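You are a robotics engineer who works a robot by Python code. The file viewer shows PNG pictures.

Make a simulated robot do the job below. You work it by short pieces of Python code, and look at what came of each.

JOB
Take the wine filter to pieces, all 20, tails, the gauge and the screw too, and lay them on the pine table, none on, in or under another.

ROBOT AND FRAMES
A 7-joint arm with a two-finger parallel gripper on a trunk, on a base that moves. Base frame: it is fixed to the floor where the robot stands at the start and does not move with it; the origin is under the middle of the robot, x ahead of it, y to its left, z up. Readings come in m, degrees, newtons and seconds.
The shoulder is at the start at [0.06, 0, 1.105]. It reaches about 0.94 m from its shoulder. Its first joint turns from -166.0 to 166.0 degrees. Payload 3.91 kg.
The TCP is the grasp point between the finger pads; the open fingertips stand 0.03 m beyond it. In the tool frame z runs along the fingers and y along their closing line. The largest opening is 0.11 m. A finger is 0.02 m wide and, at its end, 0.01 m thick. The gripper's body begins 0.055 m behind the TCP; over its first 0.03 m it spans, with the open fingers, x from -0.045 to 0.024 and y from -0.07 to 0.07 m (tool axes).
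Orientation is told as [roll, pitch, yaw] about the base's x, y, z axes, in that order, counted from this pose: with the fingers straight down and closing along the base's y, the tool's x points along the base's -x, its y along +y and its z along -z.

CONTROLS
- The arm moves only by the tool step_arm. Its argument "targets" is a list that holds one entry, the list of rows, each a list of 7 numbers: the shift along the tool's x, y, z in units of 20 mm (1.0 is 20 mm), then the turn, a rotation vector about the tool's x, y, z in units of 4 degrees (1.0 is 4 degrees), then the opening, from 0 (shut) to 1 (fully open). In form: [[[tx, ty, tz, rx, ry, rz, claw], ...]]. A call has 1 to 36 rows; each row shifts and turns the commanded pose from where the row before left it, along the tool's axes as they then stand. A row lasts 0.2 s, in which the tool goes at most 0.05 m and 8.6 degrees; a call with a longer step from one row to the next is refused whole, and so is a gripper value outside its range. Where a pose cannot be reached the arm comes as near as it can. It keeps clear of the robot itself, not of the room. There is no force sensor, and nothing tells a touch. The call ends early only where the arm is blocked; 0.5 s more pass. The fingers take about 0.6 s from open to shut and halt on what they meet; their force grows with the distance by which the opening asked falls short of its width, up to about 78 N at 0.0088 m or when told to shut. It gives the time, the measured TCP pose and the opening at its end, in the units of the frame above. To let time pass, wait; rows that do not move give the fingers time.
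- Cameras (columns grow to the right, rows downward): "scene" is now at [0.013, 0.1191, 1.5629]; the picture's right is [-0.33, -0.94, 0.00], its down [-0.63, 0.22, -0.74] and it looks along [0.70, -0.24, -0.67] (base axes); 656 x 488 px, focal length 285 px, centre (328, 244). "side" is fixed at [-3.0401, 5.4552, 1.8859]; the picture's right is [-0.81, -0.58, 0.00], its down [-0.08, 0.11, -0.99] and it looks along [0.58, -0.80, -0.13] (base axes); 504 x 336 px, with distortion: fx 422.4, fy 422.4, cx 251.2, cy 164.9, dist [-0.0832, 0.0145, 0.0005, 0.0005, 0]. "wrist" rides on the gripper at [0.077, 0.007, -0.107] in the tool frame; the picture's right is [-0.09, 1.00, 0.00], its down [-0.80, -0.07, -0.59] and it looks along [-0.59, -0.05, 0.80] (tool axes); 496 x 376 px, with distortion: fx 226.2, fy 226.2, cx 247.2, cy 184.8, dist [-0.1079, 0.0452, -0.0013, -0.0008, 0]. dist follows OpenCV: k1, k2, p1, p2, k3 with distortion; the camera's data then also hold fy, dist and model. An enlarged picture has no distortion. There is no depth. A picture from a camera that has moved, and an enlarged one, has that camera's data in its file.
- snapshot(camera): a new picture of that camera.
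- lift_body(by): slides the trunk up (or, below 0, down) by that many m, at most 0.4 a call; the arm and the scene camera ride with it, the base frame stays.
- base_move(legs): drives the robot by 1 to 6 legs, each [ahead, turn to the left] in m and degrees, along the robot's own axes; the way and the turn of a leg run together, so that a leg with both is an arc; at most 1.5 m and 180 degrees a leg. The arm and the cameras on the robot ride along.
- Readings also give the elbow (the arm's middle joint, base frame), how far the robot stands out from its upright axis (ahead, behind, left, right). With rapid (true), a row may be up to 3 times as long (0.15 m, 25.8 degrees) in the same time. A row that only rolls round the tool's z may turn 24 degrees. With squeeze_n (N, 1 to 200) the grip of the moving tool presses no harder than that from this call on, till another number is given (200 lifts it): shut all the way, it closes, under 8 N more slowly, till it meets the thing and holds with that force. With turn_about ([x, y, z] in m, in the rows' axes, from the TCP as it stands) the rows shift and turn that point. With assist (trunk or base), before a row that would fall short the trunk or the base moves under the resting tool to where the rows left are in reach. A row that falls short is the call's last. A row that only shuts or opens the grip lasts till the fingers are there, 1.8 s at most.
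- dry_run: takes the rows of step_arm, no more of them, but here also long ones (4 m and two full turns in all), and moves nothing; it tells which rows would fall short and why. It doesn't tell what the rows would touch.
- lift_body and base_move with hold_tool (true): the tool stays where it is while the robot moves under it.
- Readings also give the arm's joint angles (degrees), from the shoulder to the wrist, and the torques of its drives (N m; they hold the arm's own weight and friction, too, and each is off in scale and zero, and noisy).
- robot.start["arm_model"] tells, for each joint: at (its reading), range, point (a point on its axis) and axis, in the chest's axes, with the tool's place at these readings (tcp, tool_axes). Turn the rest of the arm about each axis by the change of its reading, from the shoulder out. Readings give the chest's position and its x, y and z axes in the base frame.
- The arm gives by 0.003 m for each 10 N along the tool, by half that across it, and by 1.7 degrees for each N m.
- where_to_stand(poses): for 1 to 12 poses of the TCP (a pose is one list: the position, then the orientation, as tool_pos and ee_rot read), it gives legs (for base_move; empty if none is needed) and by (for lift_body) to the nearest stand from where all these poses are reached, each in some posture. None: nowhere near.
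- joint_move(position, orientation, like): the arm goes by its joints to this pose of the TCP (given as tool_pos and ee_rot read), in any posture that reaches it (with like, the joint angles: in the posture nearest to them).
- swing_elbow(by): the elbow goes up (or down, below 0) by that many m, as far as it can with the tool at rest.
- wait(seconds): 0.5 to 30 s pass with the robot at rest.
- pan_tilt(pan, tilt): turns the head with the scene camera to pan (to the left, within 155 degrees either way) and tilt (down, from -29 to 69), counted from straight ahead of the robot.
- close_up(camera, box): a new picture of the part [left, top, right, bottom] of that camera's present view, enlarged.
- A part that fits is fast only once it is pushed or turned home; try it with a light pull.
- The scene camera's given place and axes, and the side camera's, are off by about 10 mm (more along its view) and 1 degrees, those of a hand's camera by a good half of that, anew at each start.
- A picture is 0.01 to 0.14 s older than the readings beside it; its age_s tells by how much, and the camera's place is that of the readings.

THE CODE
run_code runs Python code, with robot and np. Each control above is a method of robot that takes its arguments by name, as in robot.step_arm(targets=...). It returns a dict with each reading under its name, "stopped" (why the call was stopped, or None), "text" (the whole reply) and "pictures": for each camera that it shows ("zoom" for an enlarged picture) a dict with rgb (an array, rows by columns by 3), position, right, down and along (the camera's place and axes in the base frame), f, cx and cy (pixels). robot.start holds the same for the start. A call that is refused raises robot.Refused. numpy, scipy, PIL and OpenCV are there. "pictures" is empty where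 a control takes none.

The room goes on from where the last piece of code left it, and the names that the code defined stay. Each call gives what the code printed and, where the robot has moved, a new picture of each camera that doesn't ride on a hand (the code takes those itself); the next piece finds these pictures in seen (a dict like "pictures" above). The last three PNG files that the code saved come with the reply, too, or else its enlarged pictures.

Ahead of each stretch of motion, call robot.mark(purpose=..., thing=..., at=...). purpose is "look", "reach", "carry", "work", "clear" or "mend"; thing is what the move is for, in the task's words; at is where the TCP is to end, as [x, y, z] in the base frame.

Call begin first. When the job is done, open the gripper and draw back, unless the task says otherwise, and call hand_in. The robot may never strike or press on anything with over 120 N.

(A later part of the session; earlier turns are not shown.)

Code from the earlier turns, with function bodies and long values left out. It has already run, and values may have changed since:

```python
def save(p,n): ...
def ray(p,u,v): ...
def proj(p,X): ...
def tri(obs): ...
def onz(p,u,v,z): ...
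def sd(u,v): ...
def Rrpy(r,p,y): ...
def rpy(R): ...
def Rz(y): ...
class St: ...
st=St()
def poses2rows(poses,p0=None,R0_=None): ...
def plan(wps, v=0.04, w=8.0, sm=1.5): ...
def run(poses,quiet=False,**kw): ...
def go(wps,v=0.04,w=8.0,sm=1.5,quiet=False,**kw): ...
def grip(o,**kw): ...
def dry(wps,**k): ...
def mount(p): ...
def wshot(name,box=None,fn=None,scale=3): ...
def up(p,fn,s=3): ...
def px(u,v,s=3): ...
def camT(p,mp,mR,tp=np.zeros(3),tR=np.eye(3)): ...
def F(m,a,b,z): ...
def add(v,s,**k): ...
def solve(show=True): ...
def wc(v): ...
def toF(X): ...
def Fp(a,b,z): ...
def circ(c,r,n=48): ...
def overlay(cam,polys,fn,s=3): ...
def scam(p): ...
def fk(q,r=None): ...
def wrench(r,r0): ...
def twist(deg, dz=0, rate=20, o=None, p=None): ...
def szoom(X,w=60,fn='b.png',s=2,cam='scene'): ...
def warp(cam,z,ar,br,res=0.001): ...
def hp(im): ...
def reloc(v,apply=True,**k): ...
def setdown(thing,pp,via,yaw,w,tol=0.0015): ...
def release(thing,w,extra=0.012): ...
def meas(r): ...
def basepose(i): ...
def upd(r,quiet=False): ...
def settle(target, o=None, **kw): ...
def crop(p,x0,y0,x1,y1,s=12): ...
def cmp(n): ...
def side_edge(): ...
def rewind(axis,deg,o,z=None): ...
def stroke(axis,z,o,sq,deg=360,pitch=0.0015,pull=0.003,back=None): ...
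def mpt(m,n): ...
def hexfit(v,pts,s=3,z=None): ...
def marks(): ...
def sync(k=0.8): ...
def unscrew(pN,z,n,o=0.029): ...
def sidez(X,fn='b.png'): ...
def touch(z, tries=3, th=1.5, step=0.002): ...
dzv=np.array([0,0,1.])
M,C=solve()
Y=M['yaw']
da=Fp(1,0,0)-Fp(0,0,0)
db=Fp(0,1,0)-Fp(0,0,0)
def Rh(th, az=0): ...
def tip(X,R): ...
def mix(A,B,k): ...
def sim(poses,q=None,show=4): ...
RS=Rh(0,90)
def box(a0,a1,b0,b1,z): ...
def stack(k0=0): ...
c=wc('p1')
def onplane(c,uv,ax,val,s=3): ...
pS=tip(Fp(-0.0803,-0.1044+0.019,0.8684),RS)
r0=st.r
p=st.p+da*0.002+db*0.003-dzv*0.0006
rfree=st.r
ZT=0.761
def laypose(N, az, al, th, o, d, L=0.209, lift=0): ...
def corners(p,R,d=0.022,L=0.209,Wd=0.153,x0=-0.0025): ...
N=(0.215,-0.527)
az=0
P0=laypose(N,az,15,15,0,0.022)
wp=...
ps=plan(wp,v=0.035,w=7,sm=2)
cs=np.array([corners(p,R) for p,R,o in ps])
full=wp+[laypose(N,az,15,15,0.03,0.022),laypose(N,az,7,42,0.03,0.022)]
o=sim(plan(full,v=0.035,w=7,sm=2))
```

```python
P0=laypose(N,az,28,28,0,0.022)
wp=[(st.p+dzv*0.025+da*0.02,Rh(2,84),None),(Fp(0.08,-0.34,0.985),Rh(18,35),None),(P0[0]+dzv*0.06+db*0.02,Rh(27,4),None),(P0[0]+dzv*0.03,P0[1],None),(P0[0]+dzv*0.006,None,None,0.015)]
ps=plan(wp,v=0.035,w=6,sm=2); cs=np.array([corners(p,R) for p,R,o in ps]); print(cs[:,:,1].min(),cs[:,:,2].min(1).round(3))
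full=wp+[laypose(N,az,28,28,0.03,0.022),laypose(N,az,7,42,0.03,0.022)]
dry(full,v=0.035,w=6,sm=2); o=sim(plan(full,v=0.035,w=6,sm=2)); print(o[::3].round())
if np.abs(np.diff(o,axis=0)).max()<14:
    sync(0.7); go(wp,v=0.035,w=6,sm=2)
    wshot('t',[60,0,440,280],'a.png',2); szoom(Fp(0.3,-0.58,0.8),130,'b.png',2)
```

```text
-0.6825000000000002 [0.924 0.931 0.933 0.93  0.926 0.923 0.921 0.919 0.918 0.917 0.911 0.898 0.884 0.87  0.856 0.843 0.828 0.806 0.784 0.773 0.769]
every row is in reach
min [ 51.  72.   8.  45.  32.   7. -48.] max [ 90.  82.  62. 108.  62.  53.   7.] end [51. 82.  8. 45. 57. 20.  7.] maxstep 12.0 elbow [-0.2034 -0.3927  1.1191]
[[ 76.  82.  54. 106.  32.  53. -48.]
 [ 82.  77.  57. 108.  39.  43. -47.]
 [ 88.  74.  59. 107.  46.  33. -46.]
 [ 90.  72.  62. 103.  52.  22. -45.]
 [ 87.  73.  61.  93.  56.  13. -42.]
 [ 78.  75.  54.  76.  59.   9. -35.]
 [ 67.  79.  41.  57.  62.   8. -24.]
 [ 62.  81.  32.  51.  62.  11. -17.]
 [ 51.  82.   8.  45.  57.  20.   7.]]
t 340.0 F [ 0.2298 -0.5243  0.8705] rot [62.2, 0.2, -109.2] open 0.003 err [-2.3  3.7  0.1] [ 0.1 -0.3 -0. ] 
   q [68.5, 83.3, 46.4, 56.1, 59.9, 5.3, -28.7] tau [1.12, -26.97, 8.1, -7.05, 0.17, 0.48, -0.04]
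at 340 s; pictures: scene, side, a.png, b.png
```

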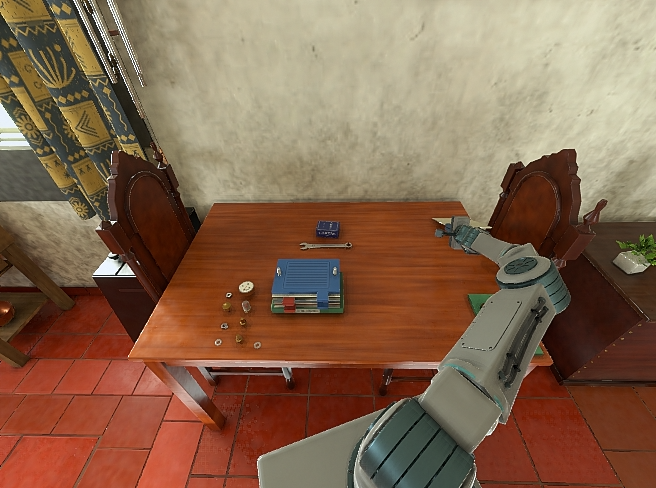

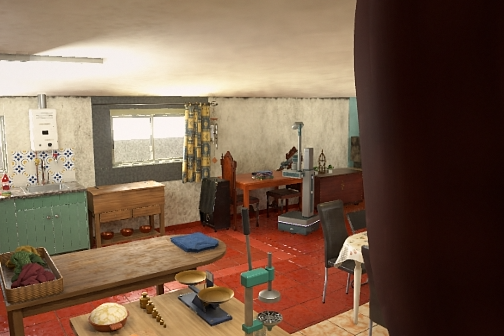

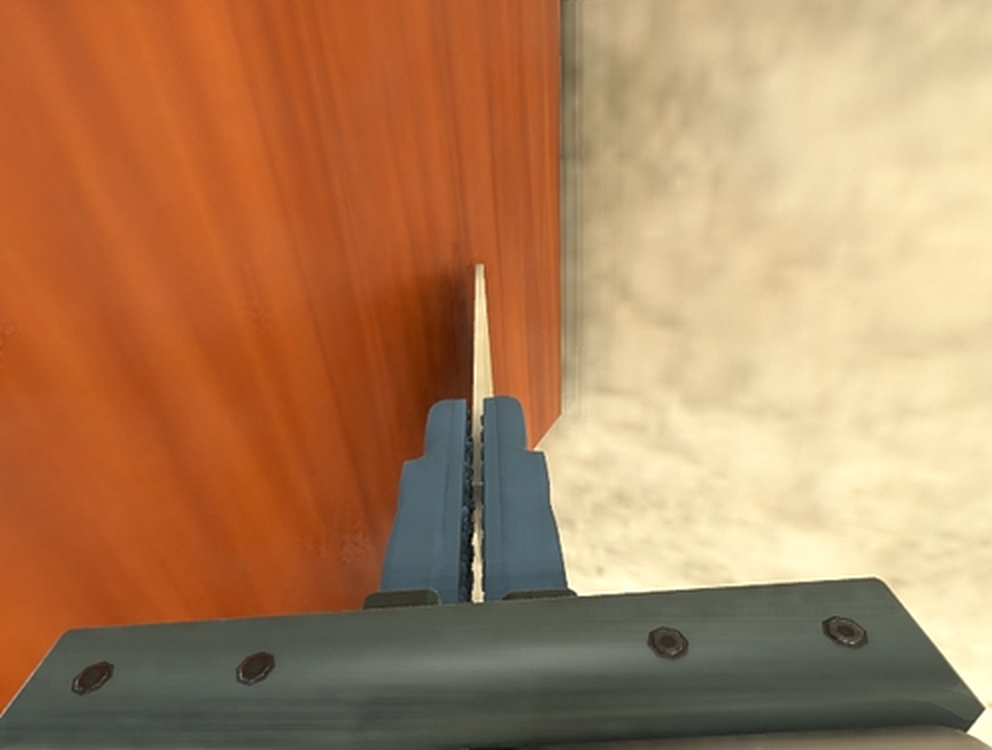

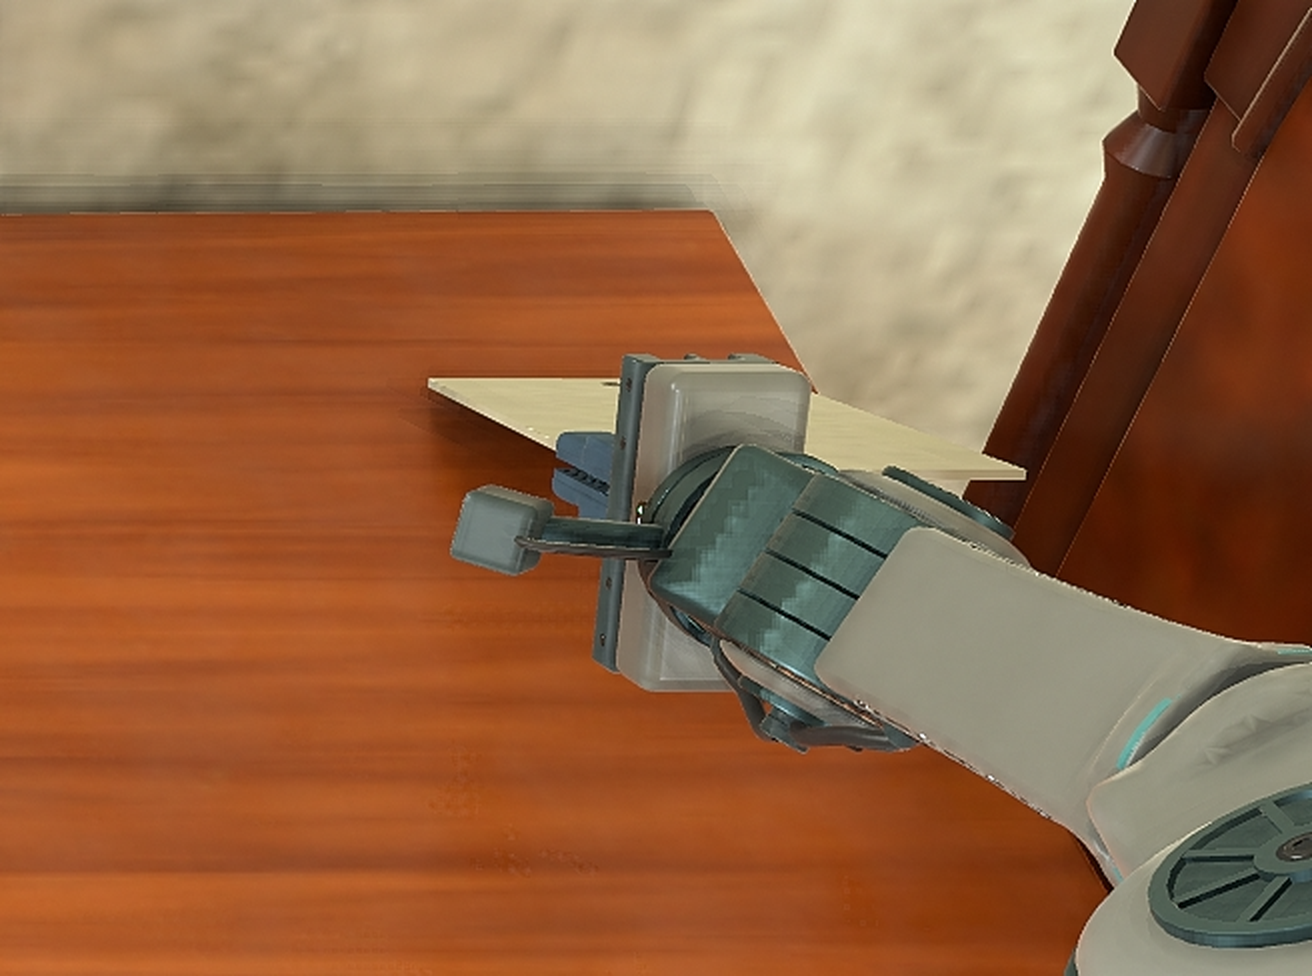

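```python
def lay(N,az,d=0.022,L=0.209,al0=28,th1=42,o=0.03,th0=None):
    th0=al0 if th0 is None else th0
    ps=plan([(*laypose(N,az,al0,th0,0,d,L,lift=-0.0005),0.004)],sm=1)
    ps+=[laypose(N,az,al0,th0,oo,d,L) for oo in (0.008,0.012)]
    al1=np.degrees(np.arcsin((d*np.sin(np.radians(th1))+0.01*np.cos(np.radians(th1))+0.004)/L))
    n=9
    for i in range(1,n+1):
        k=i/n; k=k*k*(3-2*k); ps.append(laypose(N,az,al0+(al1-al0)*k,th0+(th1-th0)*k,0.012+(o-0.012)*min(1,k*1.3),d,L))
    return ps
sync(0.9)
run(lay(N,az)); wshot('t',[60,0,440,280],'a.png',2)
robot.mark(purpose='clear',thing='first filter sheet',at=list(st.p-Rh(0,az)[:,2]*0.03))
h=Rh(0,az)[:,2]
go([(st.p-h*0.024,None,None,0.006),(st.p-h*0.04+dzv*0.02,None,None,0.015)],sm=1)
wshot('t2',[60,0,440,280],'b.png',2);
```

```text
t 343.3 F [ 0.2223 -0.5298  0.8036] rot [48.1, -0.2, -109.3] open 0.0301 err [ 0.5 -3.2 -0.1] [-0.2 -0.  -0.1] 
   q [51.5, 82.8, 8.4, 43.7, 55.0, 20.2, 8.6] tau [1.54, -28.45, 3.1, -9.32, 0.53, -0.1, -0.01] 
t 345.1 F [ 0.1808 -0.5282  0.8235] rot [48.0, -0.1, -109.3] open 0.0301 err [-0.4 -1.2 -0.2] [-0.1  0.  -0.1] 
   q [60.7, 74.9, 21.3, 61.9, 57.6, 11.6, -6.6] tau [1.43, -26.56, 4.78, -8.66, 0.37, 0.21, 0.03]
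at 345 s; pictures: scene, side, a.png, b.png
```

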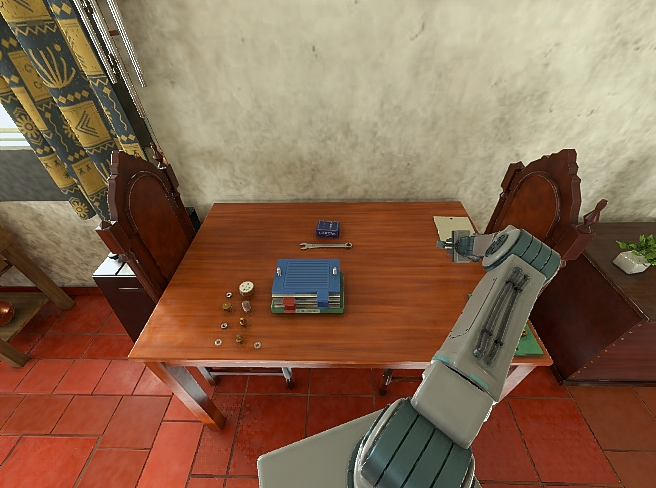

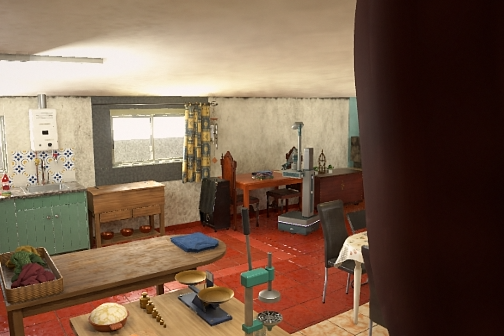

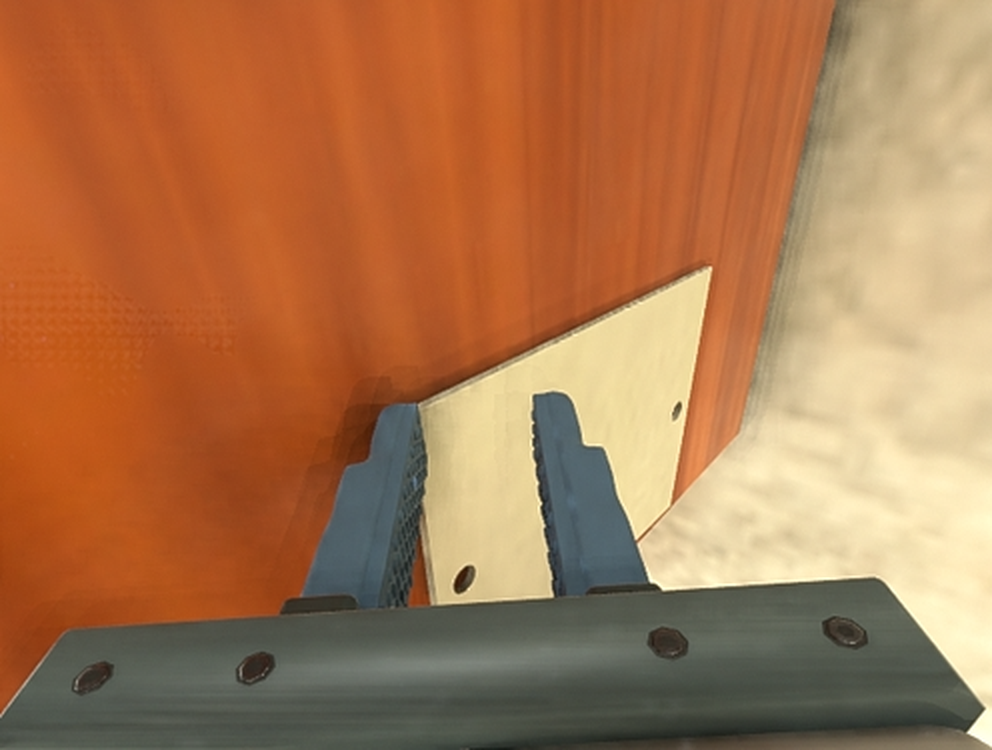

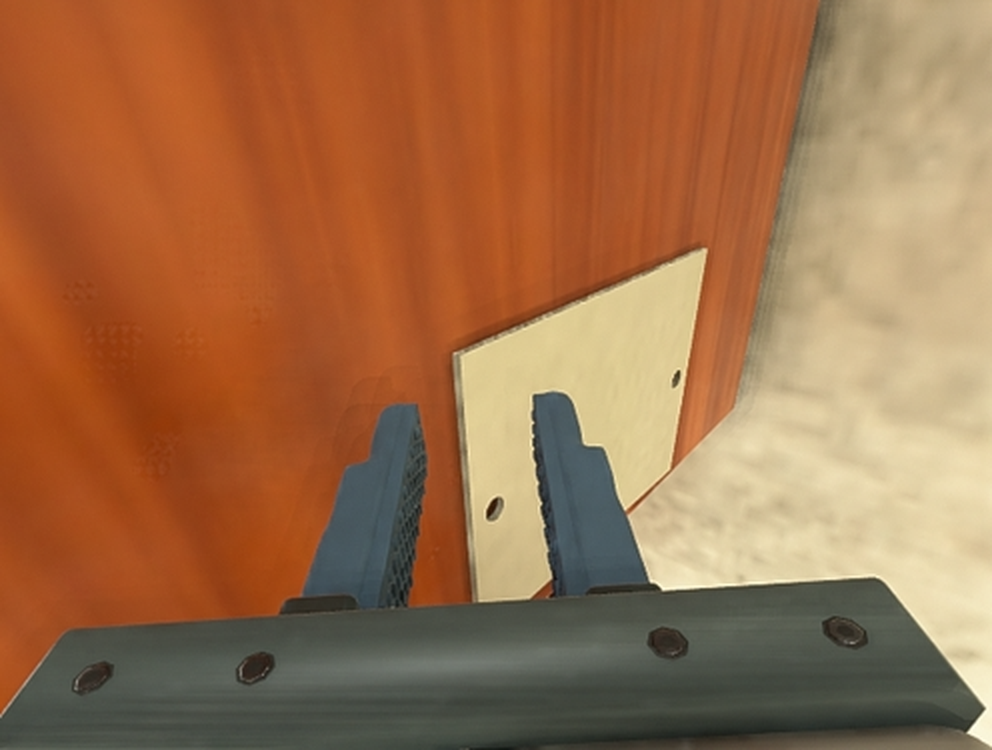

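```python
for v,pts in [('t2',[(458,353),(707,249),(671,470),(535,598),(735,408),(628,514),(495,508),(677,379)]),('t',[(420,406),(711,266),(671,507),(464,580),(678,411),(740,433)])]:
    for uv in pts: print(v,uv,toF(onz(wc(v),*px(*uv,2),ZT+0.003)))
szoom(Fp(0.3,-0.58,0.78),90,'b.png',2);
```

```text
t2 (458, 353) [ 0.2364 -0.5268  0.764 ]
t2 (707, 249) [ 0.4436 -0.5395  0.764 ]
t2 (671, 470) [ 0.4368 -0.6915  0.764 ]
t2 (535, 598) [ 0.2731 -0.6852  0.764 ]
t2 (735, 408) [ 0.5545 -0.694   0.764 ]
t2 (628, 514) [ 0.3754 -0.6925  0.764 ]
t2 (495, 508) [ 0.2478 -0.6041  0.764 ]
t2 (677, 379) [ 0.4259 -0.6142  0.764 ]
t (420, 406) [ 0.2415 -0.527   0.764 ]
t (711, 266) [ 0.4453 -0.5385  0.764 ]
t (671, 507) [ 0.4404 -0.6945  0.764 ]
t (464, 580) [ 0.2483 -0.6052  0.764 ]
t (678, 411) [ 0.4293 -0.6157  0.764 ]
t (740, 433) [ 0.5589 -0.6957  0.764 ]
at 345 s; pictures: b.png
```

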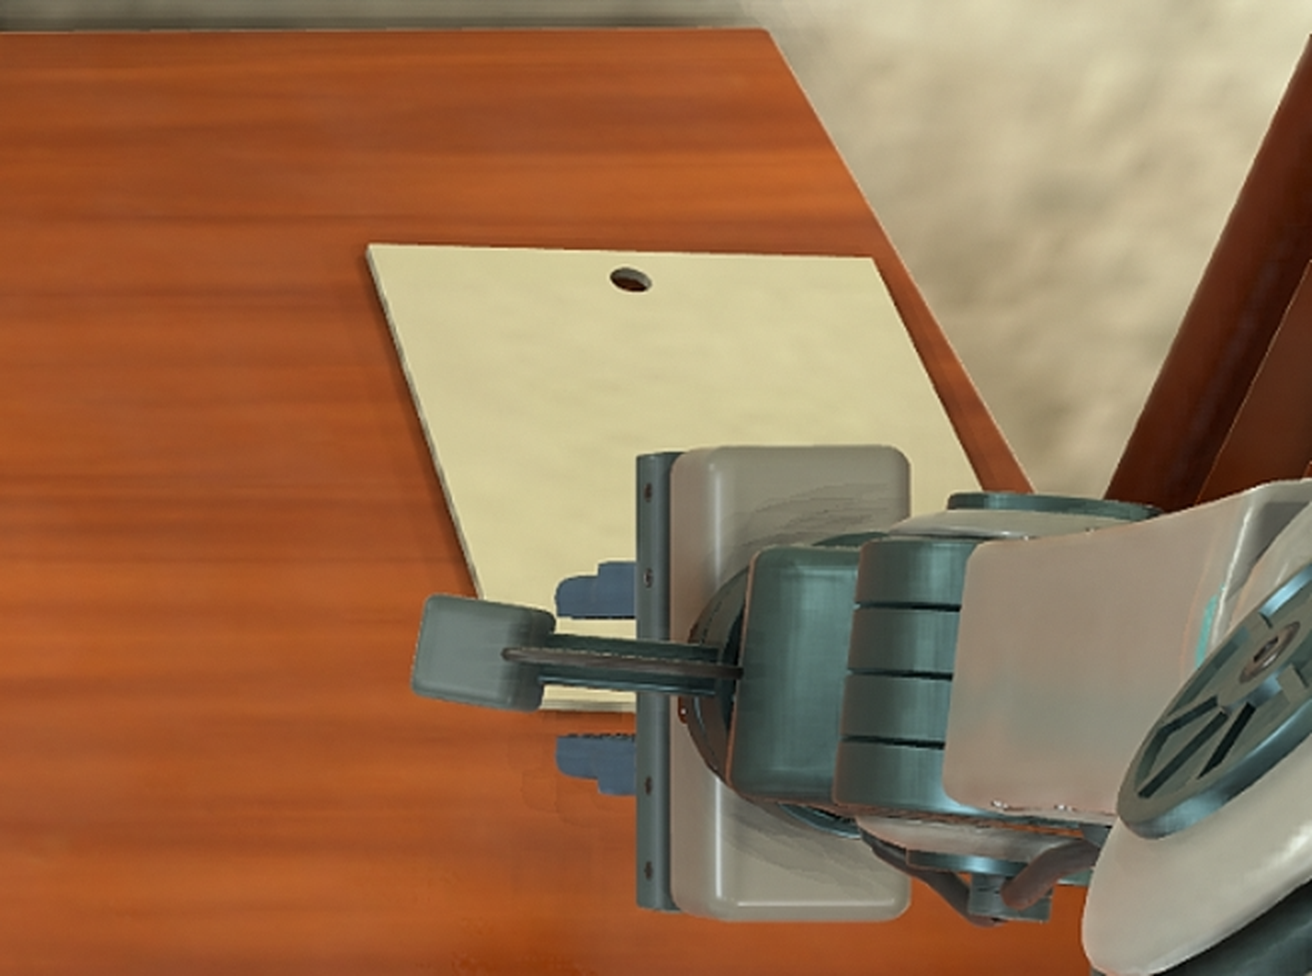

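```python
for v,z,pts in [('f1',0.8655,[(613,165),(768,153),(622,268),(772,260)]),('g1f',0.8655,[(483,172),(653,158),(497,285),(660,274)]),('g1f',0.8476,[(975,112),(1146,100),(963,228),(1127,215)])]:
    print([toF(onz(wc(v),*px(*uv),z))[:2] for uv in pts])
pB=Fp(-0.082,-0.0495,0.885)
robot.mark(purpose='reach',thing='first plate',at=list(pB))
RV=Rz(Y)
wp=[(st.p+dzv*0.05-da*0.02,mix(st.R,RV,0.08),None),(Fp(0.0,-0.25,0.95),mix(st.R,RV,0.65),0.045),(pB+dzv*0.06-db*0.02,RV,0.05),(pB+dzv*0.028,None,None,0.02)]
dry(wp); o=sim(plan(wp)); go(wp)
wshot('b1',[130,70,400,260]); overlay(wc('b1'),[box(-0.099,-0.069,-0.0666,-0.0325,0.8655),box(-M['Ha'],M['Ha'],-M['Hb'],M['Hb'],0.8667)]+[circ(Fp(0,b,0.8945),0.0037) for b in (M['Sb'],-M['Sb'])],'a.png',2)
```

```text
[array([-0.0985, -0.0688]), array([-0.0985, -0.035 ]), array([-0.0778, -0.0695]), array([-0.0772, -0.035 ])]
[array([-0.0982, -0.0687]), array([-0.098, -0.035]), array([-0.0775, -0.0696]), array([-0.0769, -0.0351])]
[array([-0.0993,  0.0329]), array([-0.0986,  0.0682]), array([-0.0774,  0.0333]), array([-0.0771,  0.0695])]
every row is in reach
min [ -4.  31.  -7.  63.   6.  14. -10.] max [ 60.  73.  19. 114.  57.  35.  12.] end [ -4.  36.  -6. 112.   7.  33.  12.] maxstep 7.0 elbow [-0.2961 -0.0995  1.3929]
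t 349.2 F [-0.0791 -0.0507  0.9116] rot [0.2, 0.1, -19.3] open 0.0494 err [ 2.3 -2.1 -1.4] [ 0.2  0.  -0.1] 
   q [-3.3, 35.7, -6.1, 111.9, 7.0, 32.7, 11.6] tau [1.91, -18.54, 1.25, -6.65, 0.26, 0.0, -0.04]
at 349 s; pictures: scene, side, a.png
```

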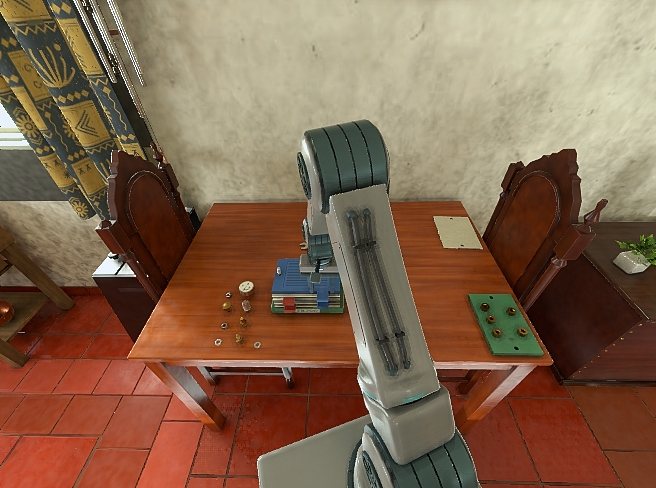

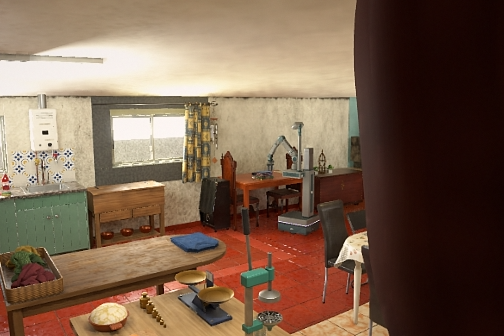

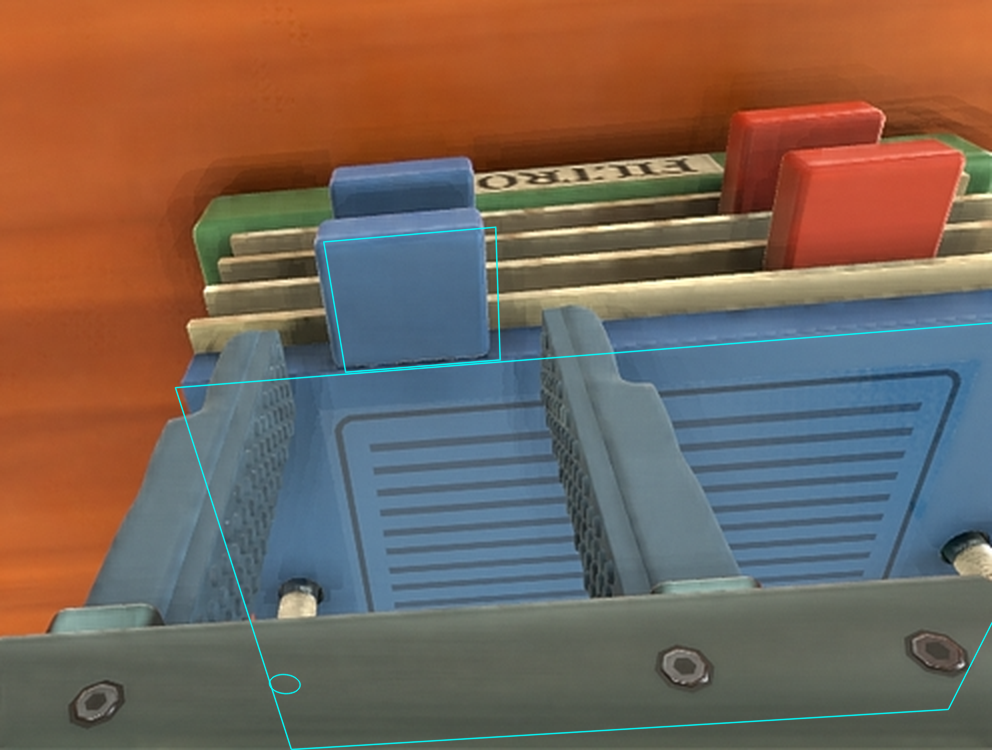

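```python
c=wc('b1'); q=[toF(onz(c,*px(*uv,2),0.8652)) for uv in [(316,245),(487,232),(337,366),(490,354)]]; print(np.array(q))
pB=Fp(-0.082,np.mean([x[1] for x in q]),0.8853)
sync(1.0); go([(pB,None,None,0.012)]); rfree=st.r; print(toF(st.mp)-toF(pB))
settle(pB,0,squeeze_n=200); print(wrench(st.r,rfree))
robot.mark(purpose='carry',thing='first plate',at=list(Fp(0.03,-0.587,0.7935)))
go([(st.p+dzv*0.015,None,None,0.005)],sm=1); print(wrench(st.r,rfree))
wshot('t',[130,70,400,260],'a.png',2); z=szoom(Fp(0,0,0.86),20,'c.png',2,'side')
```

```text
[[-0.0983 -0.0682  0.8652]
 [-0.0979 -0.0341  0.8652]
 [-0.0704 -0.0682  0.8652]
 [-0.0704 -0.0345  0.8652]]
t 350.3 F [-0.0825 -0.0521  0.8853] rot [0.2, 0.1, -19.4] open 0.0494 err [-0.7 -0.6  0. ] [ 0.2  0.  -0.2] 
   q [-2.8, 38.6, -5.5, 112.7, 7.6, 29.0, 11.1] tau [1.76, -18.79, 1.2, -6.74, 0.17, 0.05, -0.01] 
[-0.0005 -0.0008  0.    ]
t 351.4 F [-0.0826 -0.0522  0.8855] rot [0.2, 0.0, -19.4] open 0.0343 err [-1.4 -1.2  0.2] [ 0.2 -0.1 -0.2] 
   q [-2.8, 38.6, -5.5, 112.7, 7.5, 29.0, 11.1] tau [0.78, -18.55, 0.98, -6.52, 0.08, 0.06, 0.08] 
[-0.37  1.59 -0.24 -0.82  0.   -0.1 ]
t 352.8 F [-0.0822 -0.0521  0.9013] rot [0.0, 0.4, -19.2] open 0.0343 err [-1.  -1.2  1. ] [ 0.1  0.4 -0. ] 
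   q [-3.2, 36.8, -6.0, 112.4, 7.1, 31.5, 11.5] tau [1.32, -20.29, 0.9, -7.38, 0.17, -0.03, 0.02] 
[-0.32  0.52  3.12 -0.25 -0.13 -0.04]
at 353 s; pictures: scene, side, a.png, c.png
```

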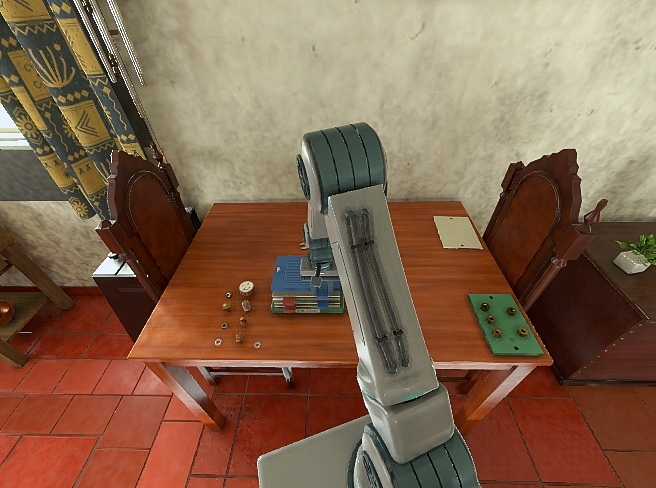

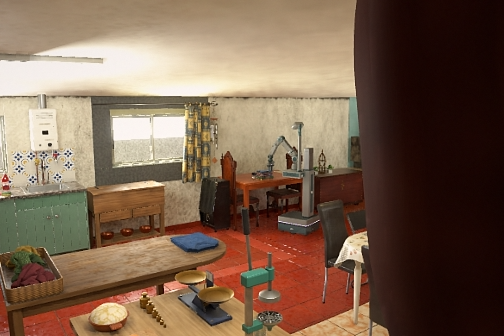

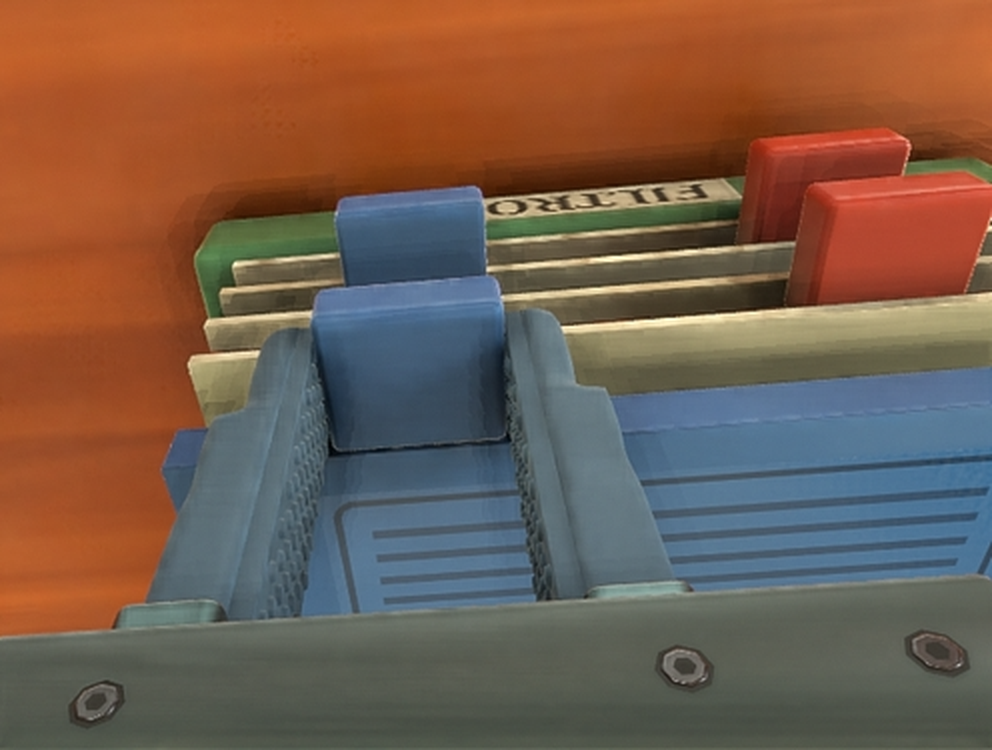

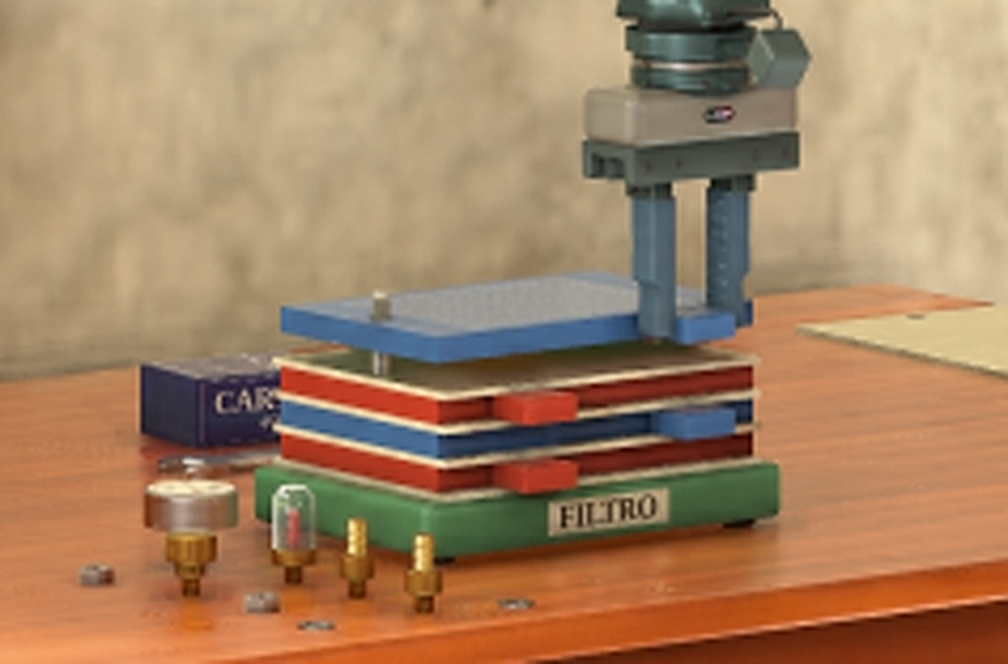

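```python
pp=Fp(0.037,-0.5815,0.7937)
go([(st.p+dzv*0.032,None,None,0.008),(st.p+dzv*0.047,None,None,0.012)],sm=1); w=wrench(st.r,rfree); print(w); assert w[2]<8
sync(0.7)
wp=[(st.p+dzv*0.012-db*0.06,None,None),(Fp(0.0,-0.38,0.945),None,None),(pp+dzv*0.07+db*0.02,None,None),(pp+dzv*0.035,None,None,0.025),(pp+dzv*0.010,None,None,0.015)]
dry(wp); go(wp,v=0.035,sm=2)
assert touch(0.7922,th=3,step=0.0015)
release('first plate',0.034,0.015)
szoom(Fp(0.12,-0.5,0.78),200,'b.png',1);
```

```text
t 354.5 F [-0.0825 -0.0512  0.9483] rot [-0.3, 0.1, -19.4] open 0.0343 err [-1.1 -0.2  1. ] [-0.3  0.2 -0.2] 
   q [-4.4, 31.3, -7.1, 112.1, 5.9, 37.1, 12.8] tau [1.58, -18.15, 0.86, -8.44, 0.16, -0.06, 0.0] 
[ 6.97 -0.23 -0.83 -0.05  1.33 -0.02]
every row is in reach
t 359.2 F [ 0.0353 -0.583   0.8021] rot [-0.3, 0.1, -19.4] open 0.0343 err [-2.1 -0.8 -1.6] [-0.3  0.2 -0.2] 
   q [51.1, 73.8, -6.2, 51.0, 7.0, 55.5, -37.5] tau [1.37, -29.24, 1.04, -9.58, 0.36, -0.09, -0.03] 
t 360.3 F [ 0.0351 -0.5824  0.7942] rot [0.2, 0.1, -19.2] open 0.0343 err [-2.  -0.2  0.9] [ 0.2  0.  -0. ] 
   q [51.4, 74.8, -5.9, 50.2, 7.1, 55.3, -37.8] tau [1.46, -27.67, 0.68, -9.99, 0.18, 0.0, 0.07] 
fz -3.6
at 361 s; pictures: scene, side, b.png
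```

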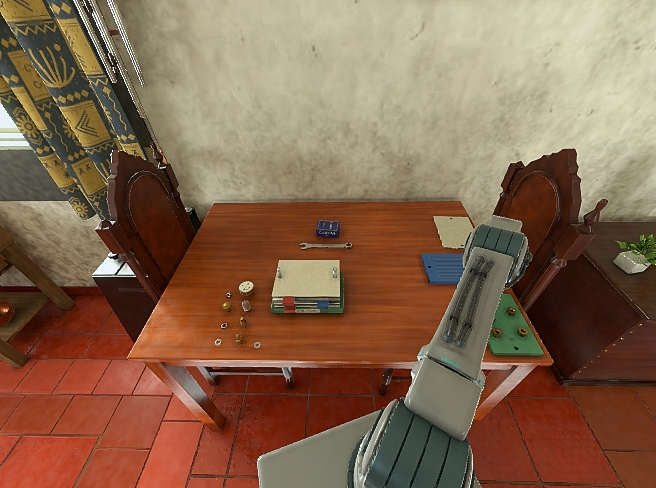

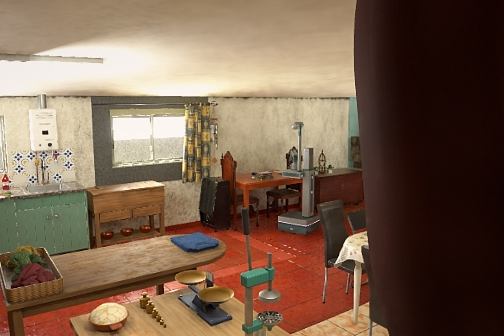

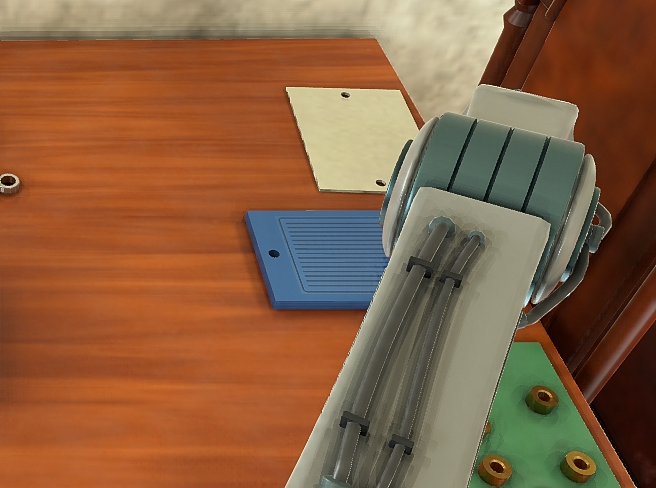

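```python
def zmid(k): return 0.8684-0.01780*(k-1)
def reach_sheet(k,name,R=None,first=None):
    R=RS if R is None else R
    pre=tip(Fp(-0.0805,-0.1044-0.022,zmid(k)),R)
    robot.mark(purpose='reach',thing=name,at=list(pre+db*0.044))
    wp=first+[(pre-db*0.04+dzv*0.008,R,0.008),(pre,None,None,0.02)]
    dry(wp); sim(plan(wp)); go(wp)
    wshot('p%d'%k,[175,95,325,205]); pl=[]
    for j in range(k,6):
        for e in(-0.0018,0.0018): z=zmid(j)+e; pl+=[[Fp(M['Pa'],-M['Pb'],z),Fp(-M['Pa'],-M['Pb'],z),Fp(-M['Pa'],M['Pb'],z)]]
    overlay(wc('p%d'%k),pl,'a.png',2)
sync(0.3)
reach_sheet(2,'second filter sheet',first=[(st.p+dzv*0.04,None,None,0.02),(Fp(0.02,-0.54,0.89),mix(st.R,RS,0.08),None),(Fp(-0.05,-0.33,0.91),mix(st.R,RS,0.65),0.02)])
```

```text
every row is in reach
min [ 51.  57.  -6.  50.   7.  56. -65.] max [ 67.  79.  31.  97.  46.  75. -38.] end [ 64.  79.  31.  97.  46.  71. -65.] maxstep 5.0 elbow [-0.2478 -0.4485  1.1478]
t 365.3 F [-0.0805 -0.1577  0.852 ] rot [90.0, 0.0, -19.1] open 0.0088 err [-0.4 -1.2  1.4] [-0.   0.   0.1] 
   q [63.5, 78.1, 29.6, 96.8, 46.6, 72.1, -66.0] tau [1.51, -21.25, 6.62, -2.56, 0.65, 1.07, 0.05]
at 365 s; pictures: scene, side, a.png
```

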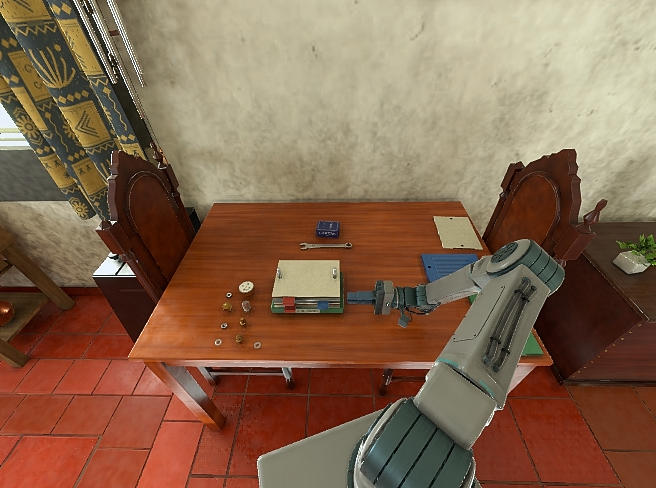

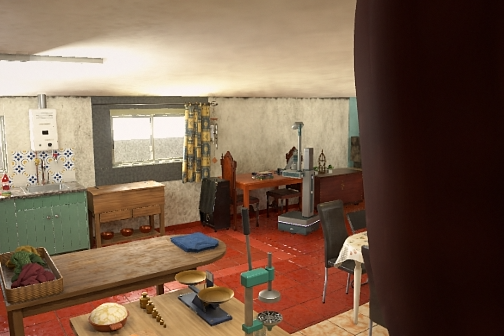

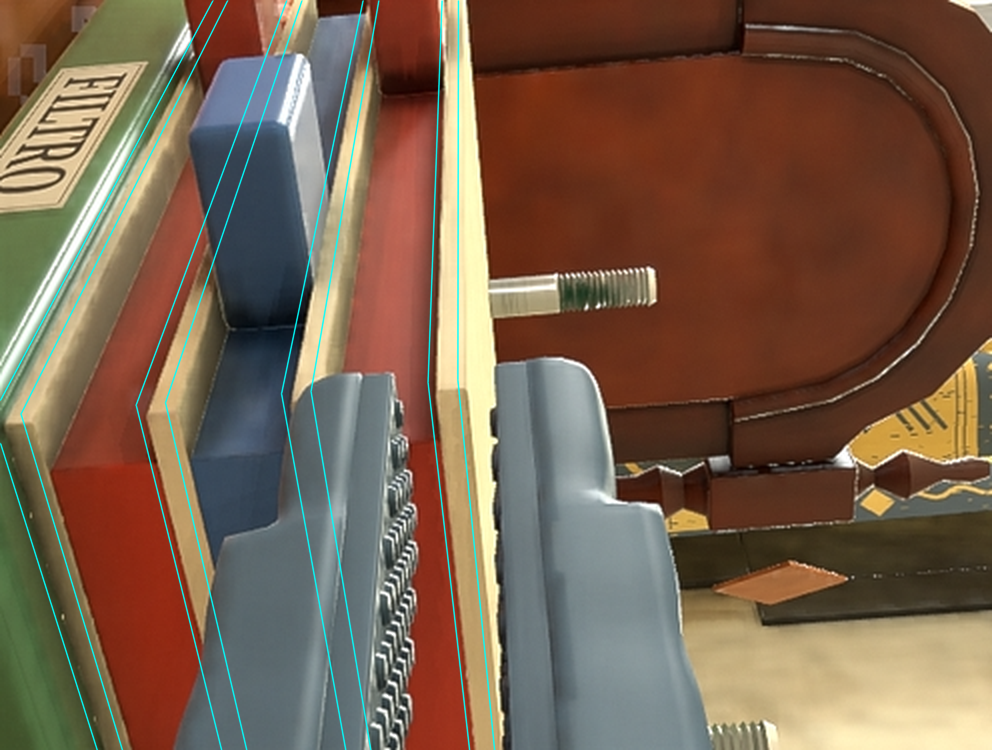

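```python
def take_sheet(k,uvb,uvt,name,dest,rise):
    c=wc('p%d'%k); X=(onplane(c,uvb,1,-0.1044,2)+onplane(c,uvt,1,-0.1044,2))/2; print('corner',X)
    pS=tip(Fp(X[0]-0.0033,-0.1044+0.022,X[2]),RS); sync(1.0); r0=st.r
    go([(pS-db*0.03-da*0.0007,None,None,0.008),(pS-da*0.0005,None,None,0.009)],sm=1); print(wrench(st.r,r0),toF(st.mp)-toF(pS))
    assert abs(toF(st.mp)[1]-toF(pS)[1])<0.003
    settle(pS,0,squeeze_n=70); rfree=st.r; assert 0.002<st.r['opening']<0.005
    robot.mark(purpose='carry',thing=name,at=list(dest))
    go([(st.p+dzv*rise,None,None,0.006),(st.p+dzv*(rise+0.018),None,None,0.012)],sm=1); print(wrench(st.r,rfree))
N=(0.222,-0.348); az=0
take_sheet(2,(437,390),(467,389),'second filter sheet',laypose(N,az,7,36,0.03,0.022)[0],0.05)
z=szoom(Fp(0,0,0.88),20,'c.png',1,'side')
```

```text
corner [-0.0752 -0.1044  0.8516]
t 367.0 F [-0.079  -0.1121  0.8507] rot [90.1, 0.0, -19.1] open 0.0088 err [ 0.1  0.2 -0.9] [ 0.1 -0.   0.1] 
   q [60.7, 79.0, 32.0, 99.2, 49.5, 67.1, -67.6] tau [1.45, -20.4, 7.14, -2.04, 0.69, 0.97, 0.02] 
[-0.46  1.71 -0.57  0.08 -0.07 -0.33] [-0.0005  0.0003 -0.0009]
t 367.6 F [-0.0789 -0.1136  0.8506] rot [90.0, 0.0, -19.0] open 0.0028 err [-0.6 -0.9 -1.8] [-0.   0.   0.2] 
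   q [60.7, 79.0, 31.9, 99.0, 49.4, 67.3, -67.5] tau [1.99, -20.91, 7.28, -2.13, 0.79, 0.9, 0.04] 
t 370.2 F [-0.0774 -0.1124  0.9193] rot [89.9, 0.1, -19.0] open 0.0028 err [ 1.2 -0.2 -1.1] [-0.1  0.1  0.2] 
   q [62.8, 70.1, 35.2, 105.4, 51.9, 67.0, -64.3] tau [1.04, -20.08, 7.49, -3.11, 0.65, 1.22, 0.05] 
[ 5.06 -1.95 -3.6   0.9  -0.29  1.4 ]
at 370 s; pictures: scene, side, c.png
```

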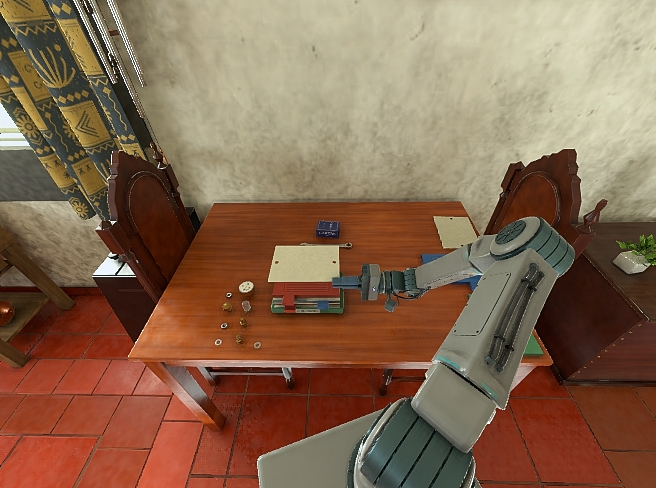

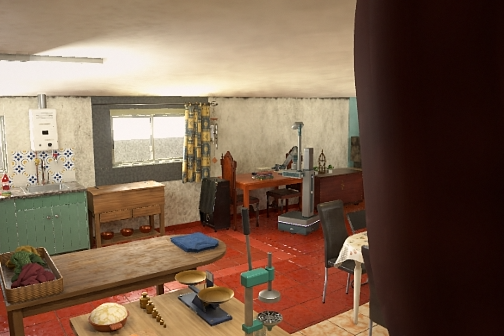

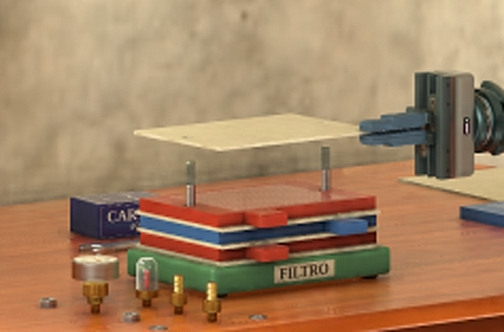

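```python
N=(0.225,-0.352); az=0
def carry_sheet(N,az,via,al0=24,th1=35,d=0.022,test=False):
    P0=laypose(N,az,al0,al0,0,d)
    wp=via+[(P0[0]+dzv*0.03,P0[1],None),(P0[0]+dzv*0.006,None,None,0.015)]
    ps=plan(wp,v=0.035,w=6,sm=2); cs=np.array([corners(p,R,d) for p,R,o in ps]); print(cs[:,:,2].min(1).round(3))
    full=wp+[laypose(N,az,al0,al0,0.012,d),laypose(N,az,7,th1,0.03,d)]
    dry(full,v=0.035,w=6,sm=2); o=sim(plan(full,v=0.035,w=6,sm=2))
    if test: print(o[::3].round()); return
    sync(0.7); go(wp,v=0.035,w=6,sm=2)
carry_sheet(N,az,[(st.p+dzv*0.025+da*0.02,Rh(2,84),None),(Fp(0.1,-0.24,0.975),Rh(16,35),None),(laypose(N,az,24,24,0,0.022)[0]+dzv*0.06+db*0.01,Rh(23,4),None)])
sync(0.9); ps=lay(N,az,al0=24,th1=35)
run(ps[:-9]); wshot('t0',[60,0,440,280],'a.png',1)
run(ps[-9:]); wshot('t',[60,0,440,280],'b.png',2)
```

```text
[0.924 0.931 0.934 0.93  0.927 0.924 0.921 0.919 0.917 0.915 0.91  0.896 0.88  0.863 0.847 0.829 0.806 0.783 0.772 0.769]
every row is in reach
min [  46.   60.   20.   72.   53.   16. -100.] max [ 72.  75.  44. 109. 161.  66. -65.] end [ 46.  75.  20.  72. 161.  16. -99.] maxstep 9.0 elbow [-0.1857 -0.3502  1.1724]
t 374.6 F [ 0.235  -0.352   0.8543] rot [65.9, -0.1, -109.4] open 0.0027 err [-1.4  0.5 -2.6] [-0.1  0.1 -0.2] 
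   q [46.8, 71.1, 20.3, 76.6, 159.2, 28.3, -97.9] tau [1.61, -26.05, 5.28, -8.24, -0.01, 1.09, 0.05] 
t 376.1 F [ 0.2389 -0.3517  0.857 ] rot [65.9, -0.1, -109.4] open 0.0118 err [0.7 0.1 2.2] [-0.1  0.1 -0.2] 
   q [47.5, 71.5, 21.9, 75.8, 159.7, 27.3, -99.6] tau [1.39, -25.7, 5.1, -7.87, 0.09, 1.11, 0.02] 
t 378.3 F [ 0.2305 -0.3526  0.8039] rot [54.9, 0.0, -109.3] open 0.0292 err [ 1.6 -1.2  1.2] [ 0.   0.1 -0.1] 
   q [42.3, 73.5, 14.0, 71.2, 154.3, 17.1, -87.2] tau [1.48, -26.3, 4.15, -8.25, 0.18, 0.91, 0.02]
at 378 s; pictures: scene, side, a.png, b.png
```

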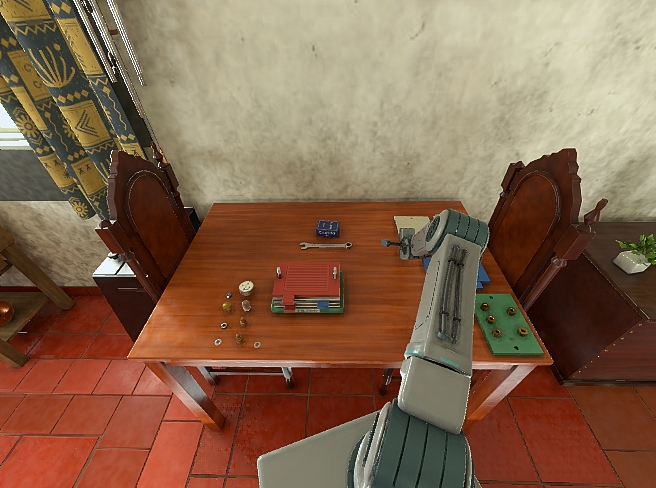

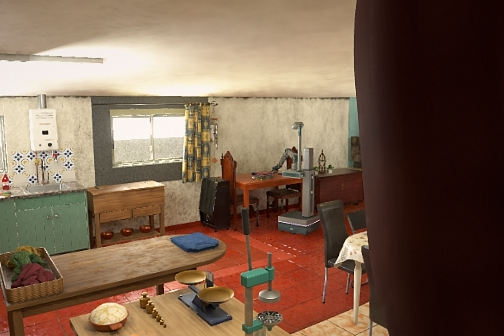

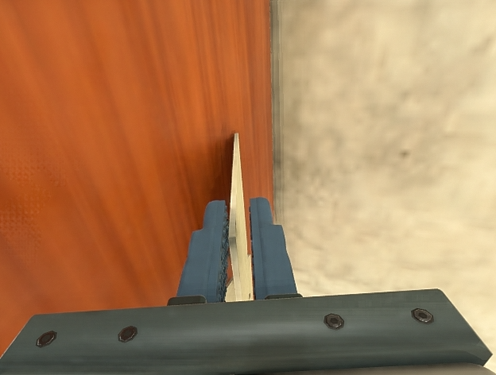

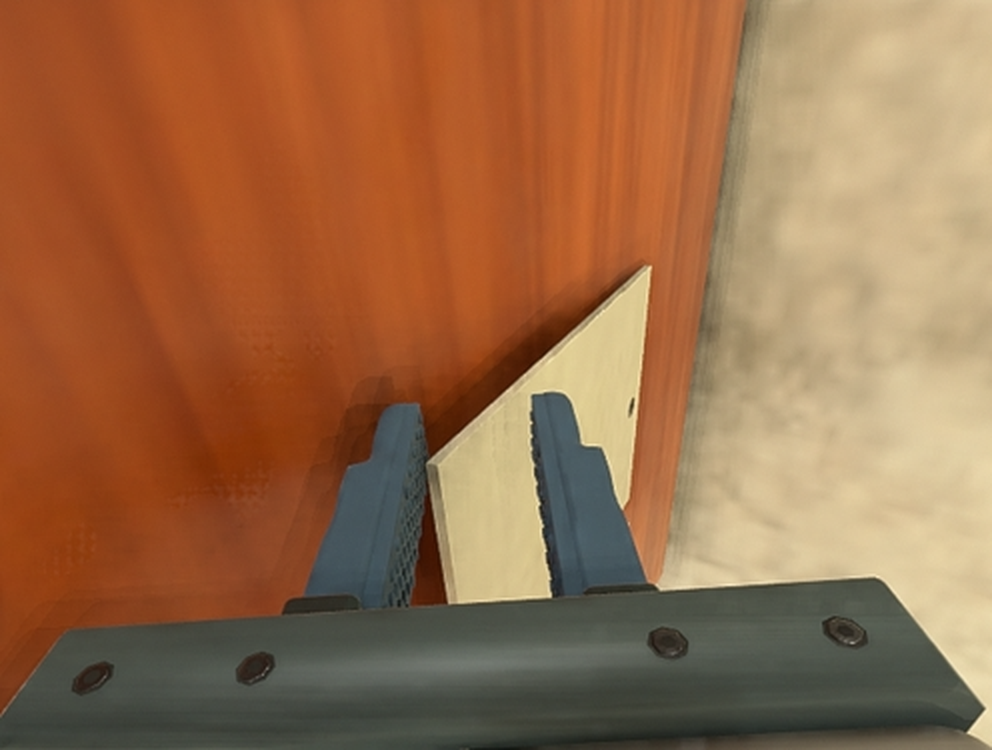

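```python
def slipout(name,az):
    h=Rh(0,az)[:,2]; robot.mark(purpose='clear',thing=name,at=list(st.p-h*0.04+dzv*0.02))
    go([(st.p-h*0.027,None,None,0.006),(st.p-h*0.04+dzv*0.015,None,None,0.015)],sm=1)
slipout('second filter sheet',az); wshot('t2',[60,0,440,280],'b.png',1)
pB=Fp(-0.082,0.0515,0.8853-0.0178)
wp=[(st.p+dzv*0.06-da*0.02,mix(st.R,RV,0.1),None),(Fp(0.0,-0.17,0.96),mix(st.R,RV,0.6),0.045),(pB+dzv*0.075-db*0.03,RV,0.05),(pB+dzv*0.028,None,None,0.02)]
dry(wp); o=sim(plan(wp)); print(o[::2].round())
```

```text
t 380.1 F [ 0.1893 -0.352   0.8194] rot [54.9, 0.0, -109.3] open 0.0292 err [ 0.7 -0.3  1.8] [ 0.   0.1 -0.1] 
   q [39.7, 67.2, 6.8, 83.1, 153.9, 24.9, -81.5] tau [1.67, -24.76, 2.93, -7.22, 0.13, 0.98, 0.08] 
every row is in reach
min [  28.   43.    8.   84.  118.  -54. -111.] max [ 60.  65.  57. 115. 151.  24. -81.] end [  28.   56.   53.  104.  122.  -52. -108.] maxstep 9.0 elbow [-0.2002 -0.213   1.3004]
[[  41.   65.    8.   84.  151.   24.  -81.]
 [  47.   56.   15.   92.  135.   14.  -81.]
 [  50.   49.   23.  102.  124.    6.  -83.]
 [  58.   45.   39.  110.  118.   -9.  -89.]
 [  60.   43.   51.  114.  121.  -23.  -99.]
 [  53.   45.   55.  114.  123.  -34. -104.]
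 [  42.   48.   57.  111.  125.  -46. -109.]
 [  33.   52.   57.  106.  126.  -54. -111.]
 [  28.   55.   54.  104.  123.  -52. -108.]]
at 380 s; pictures: scene, side, b.png
```

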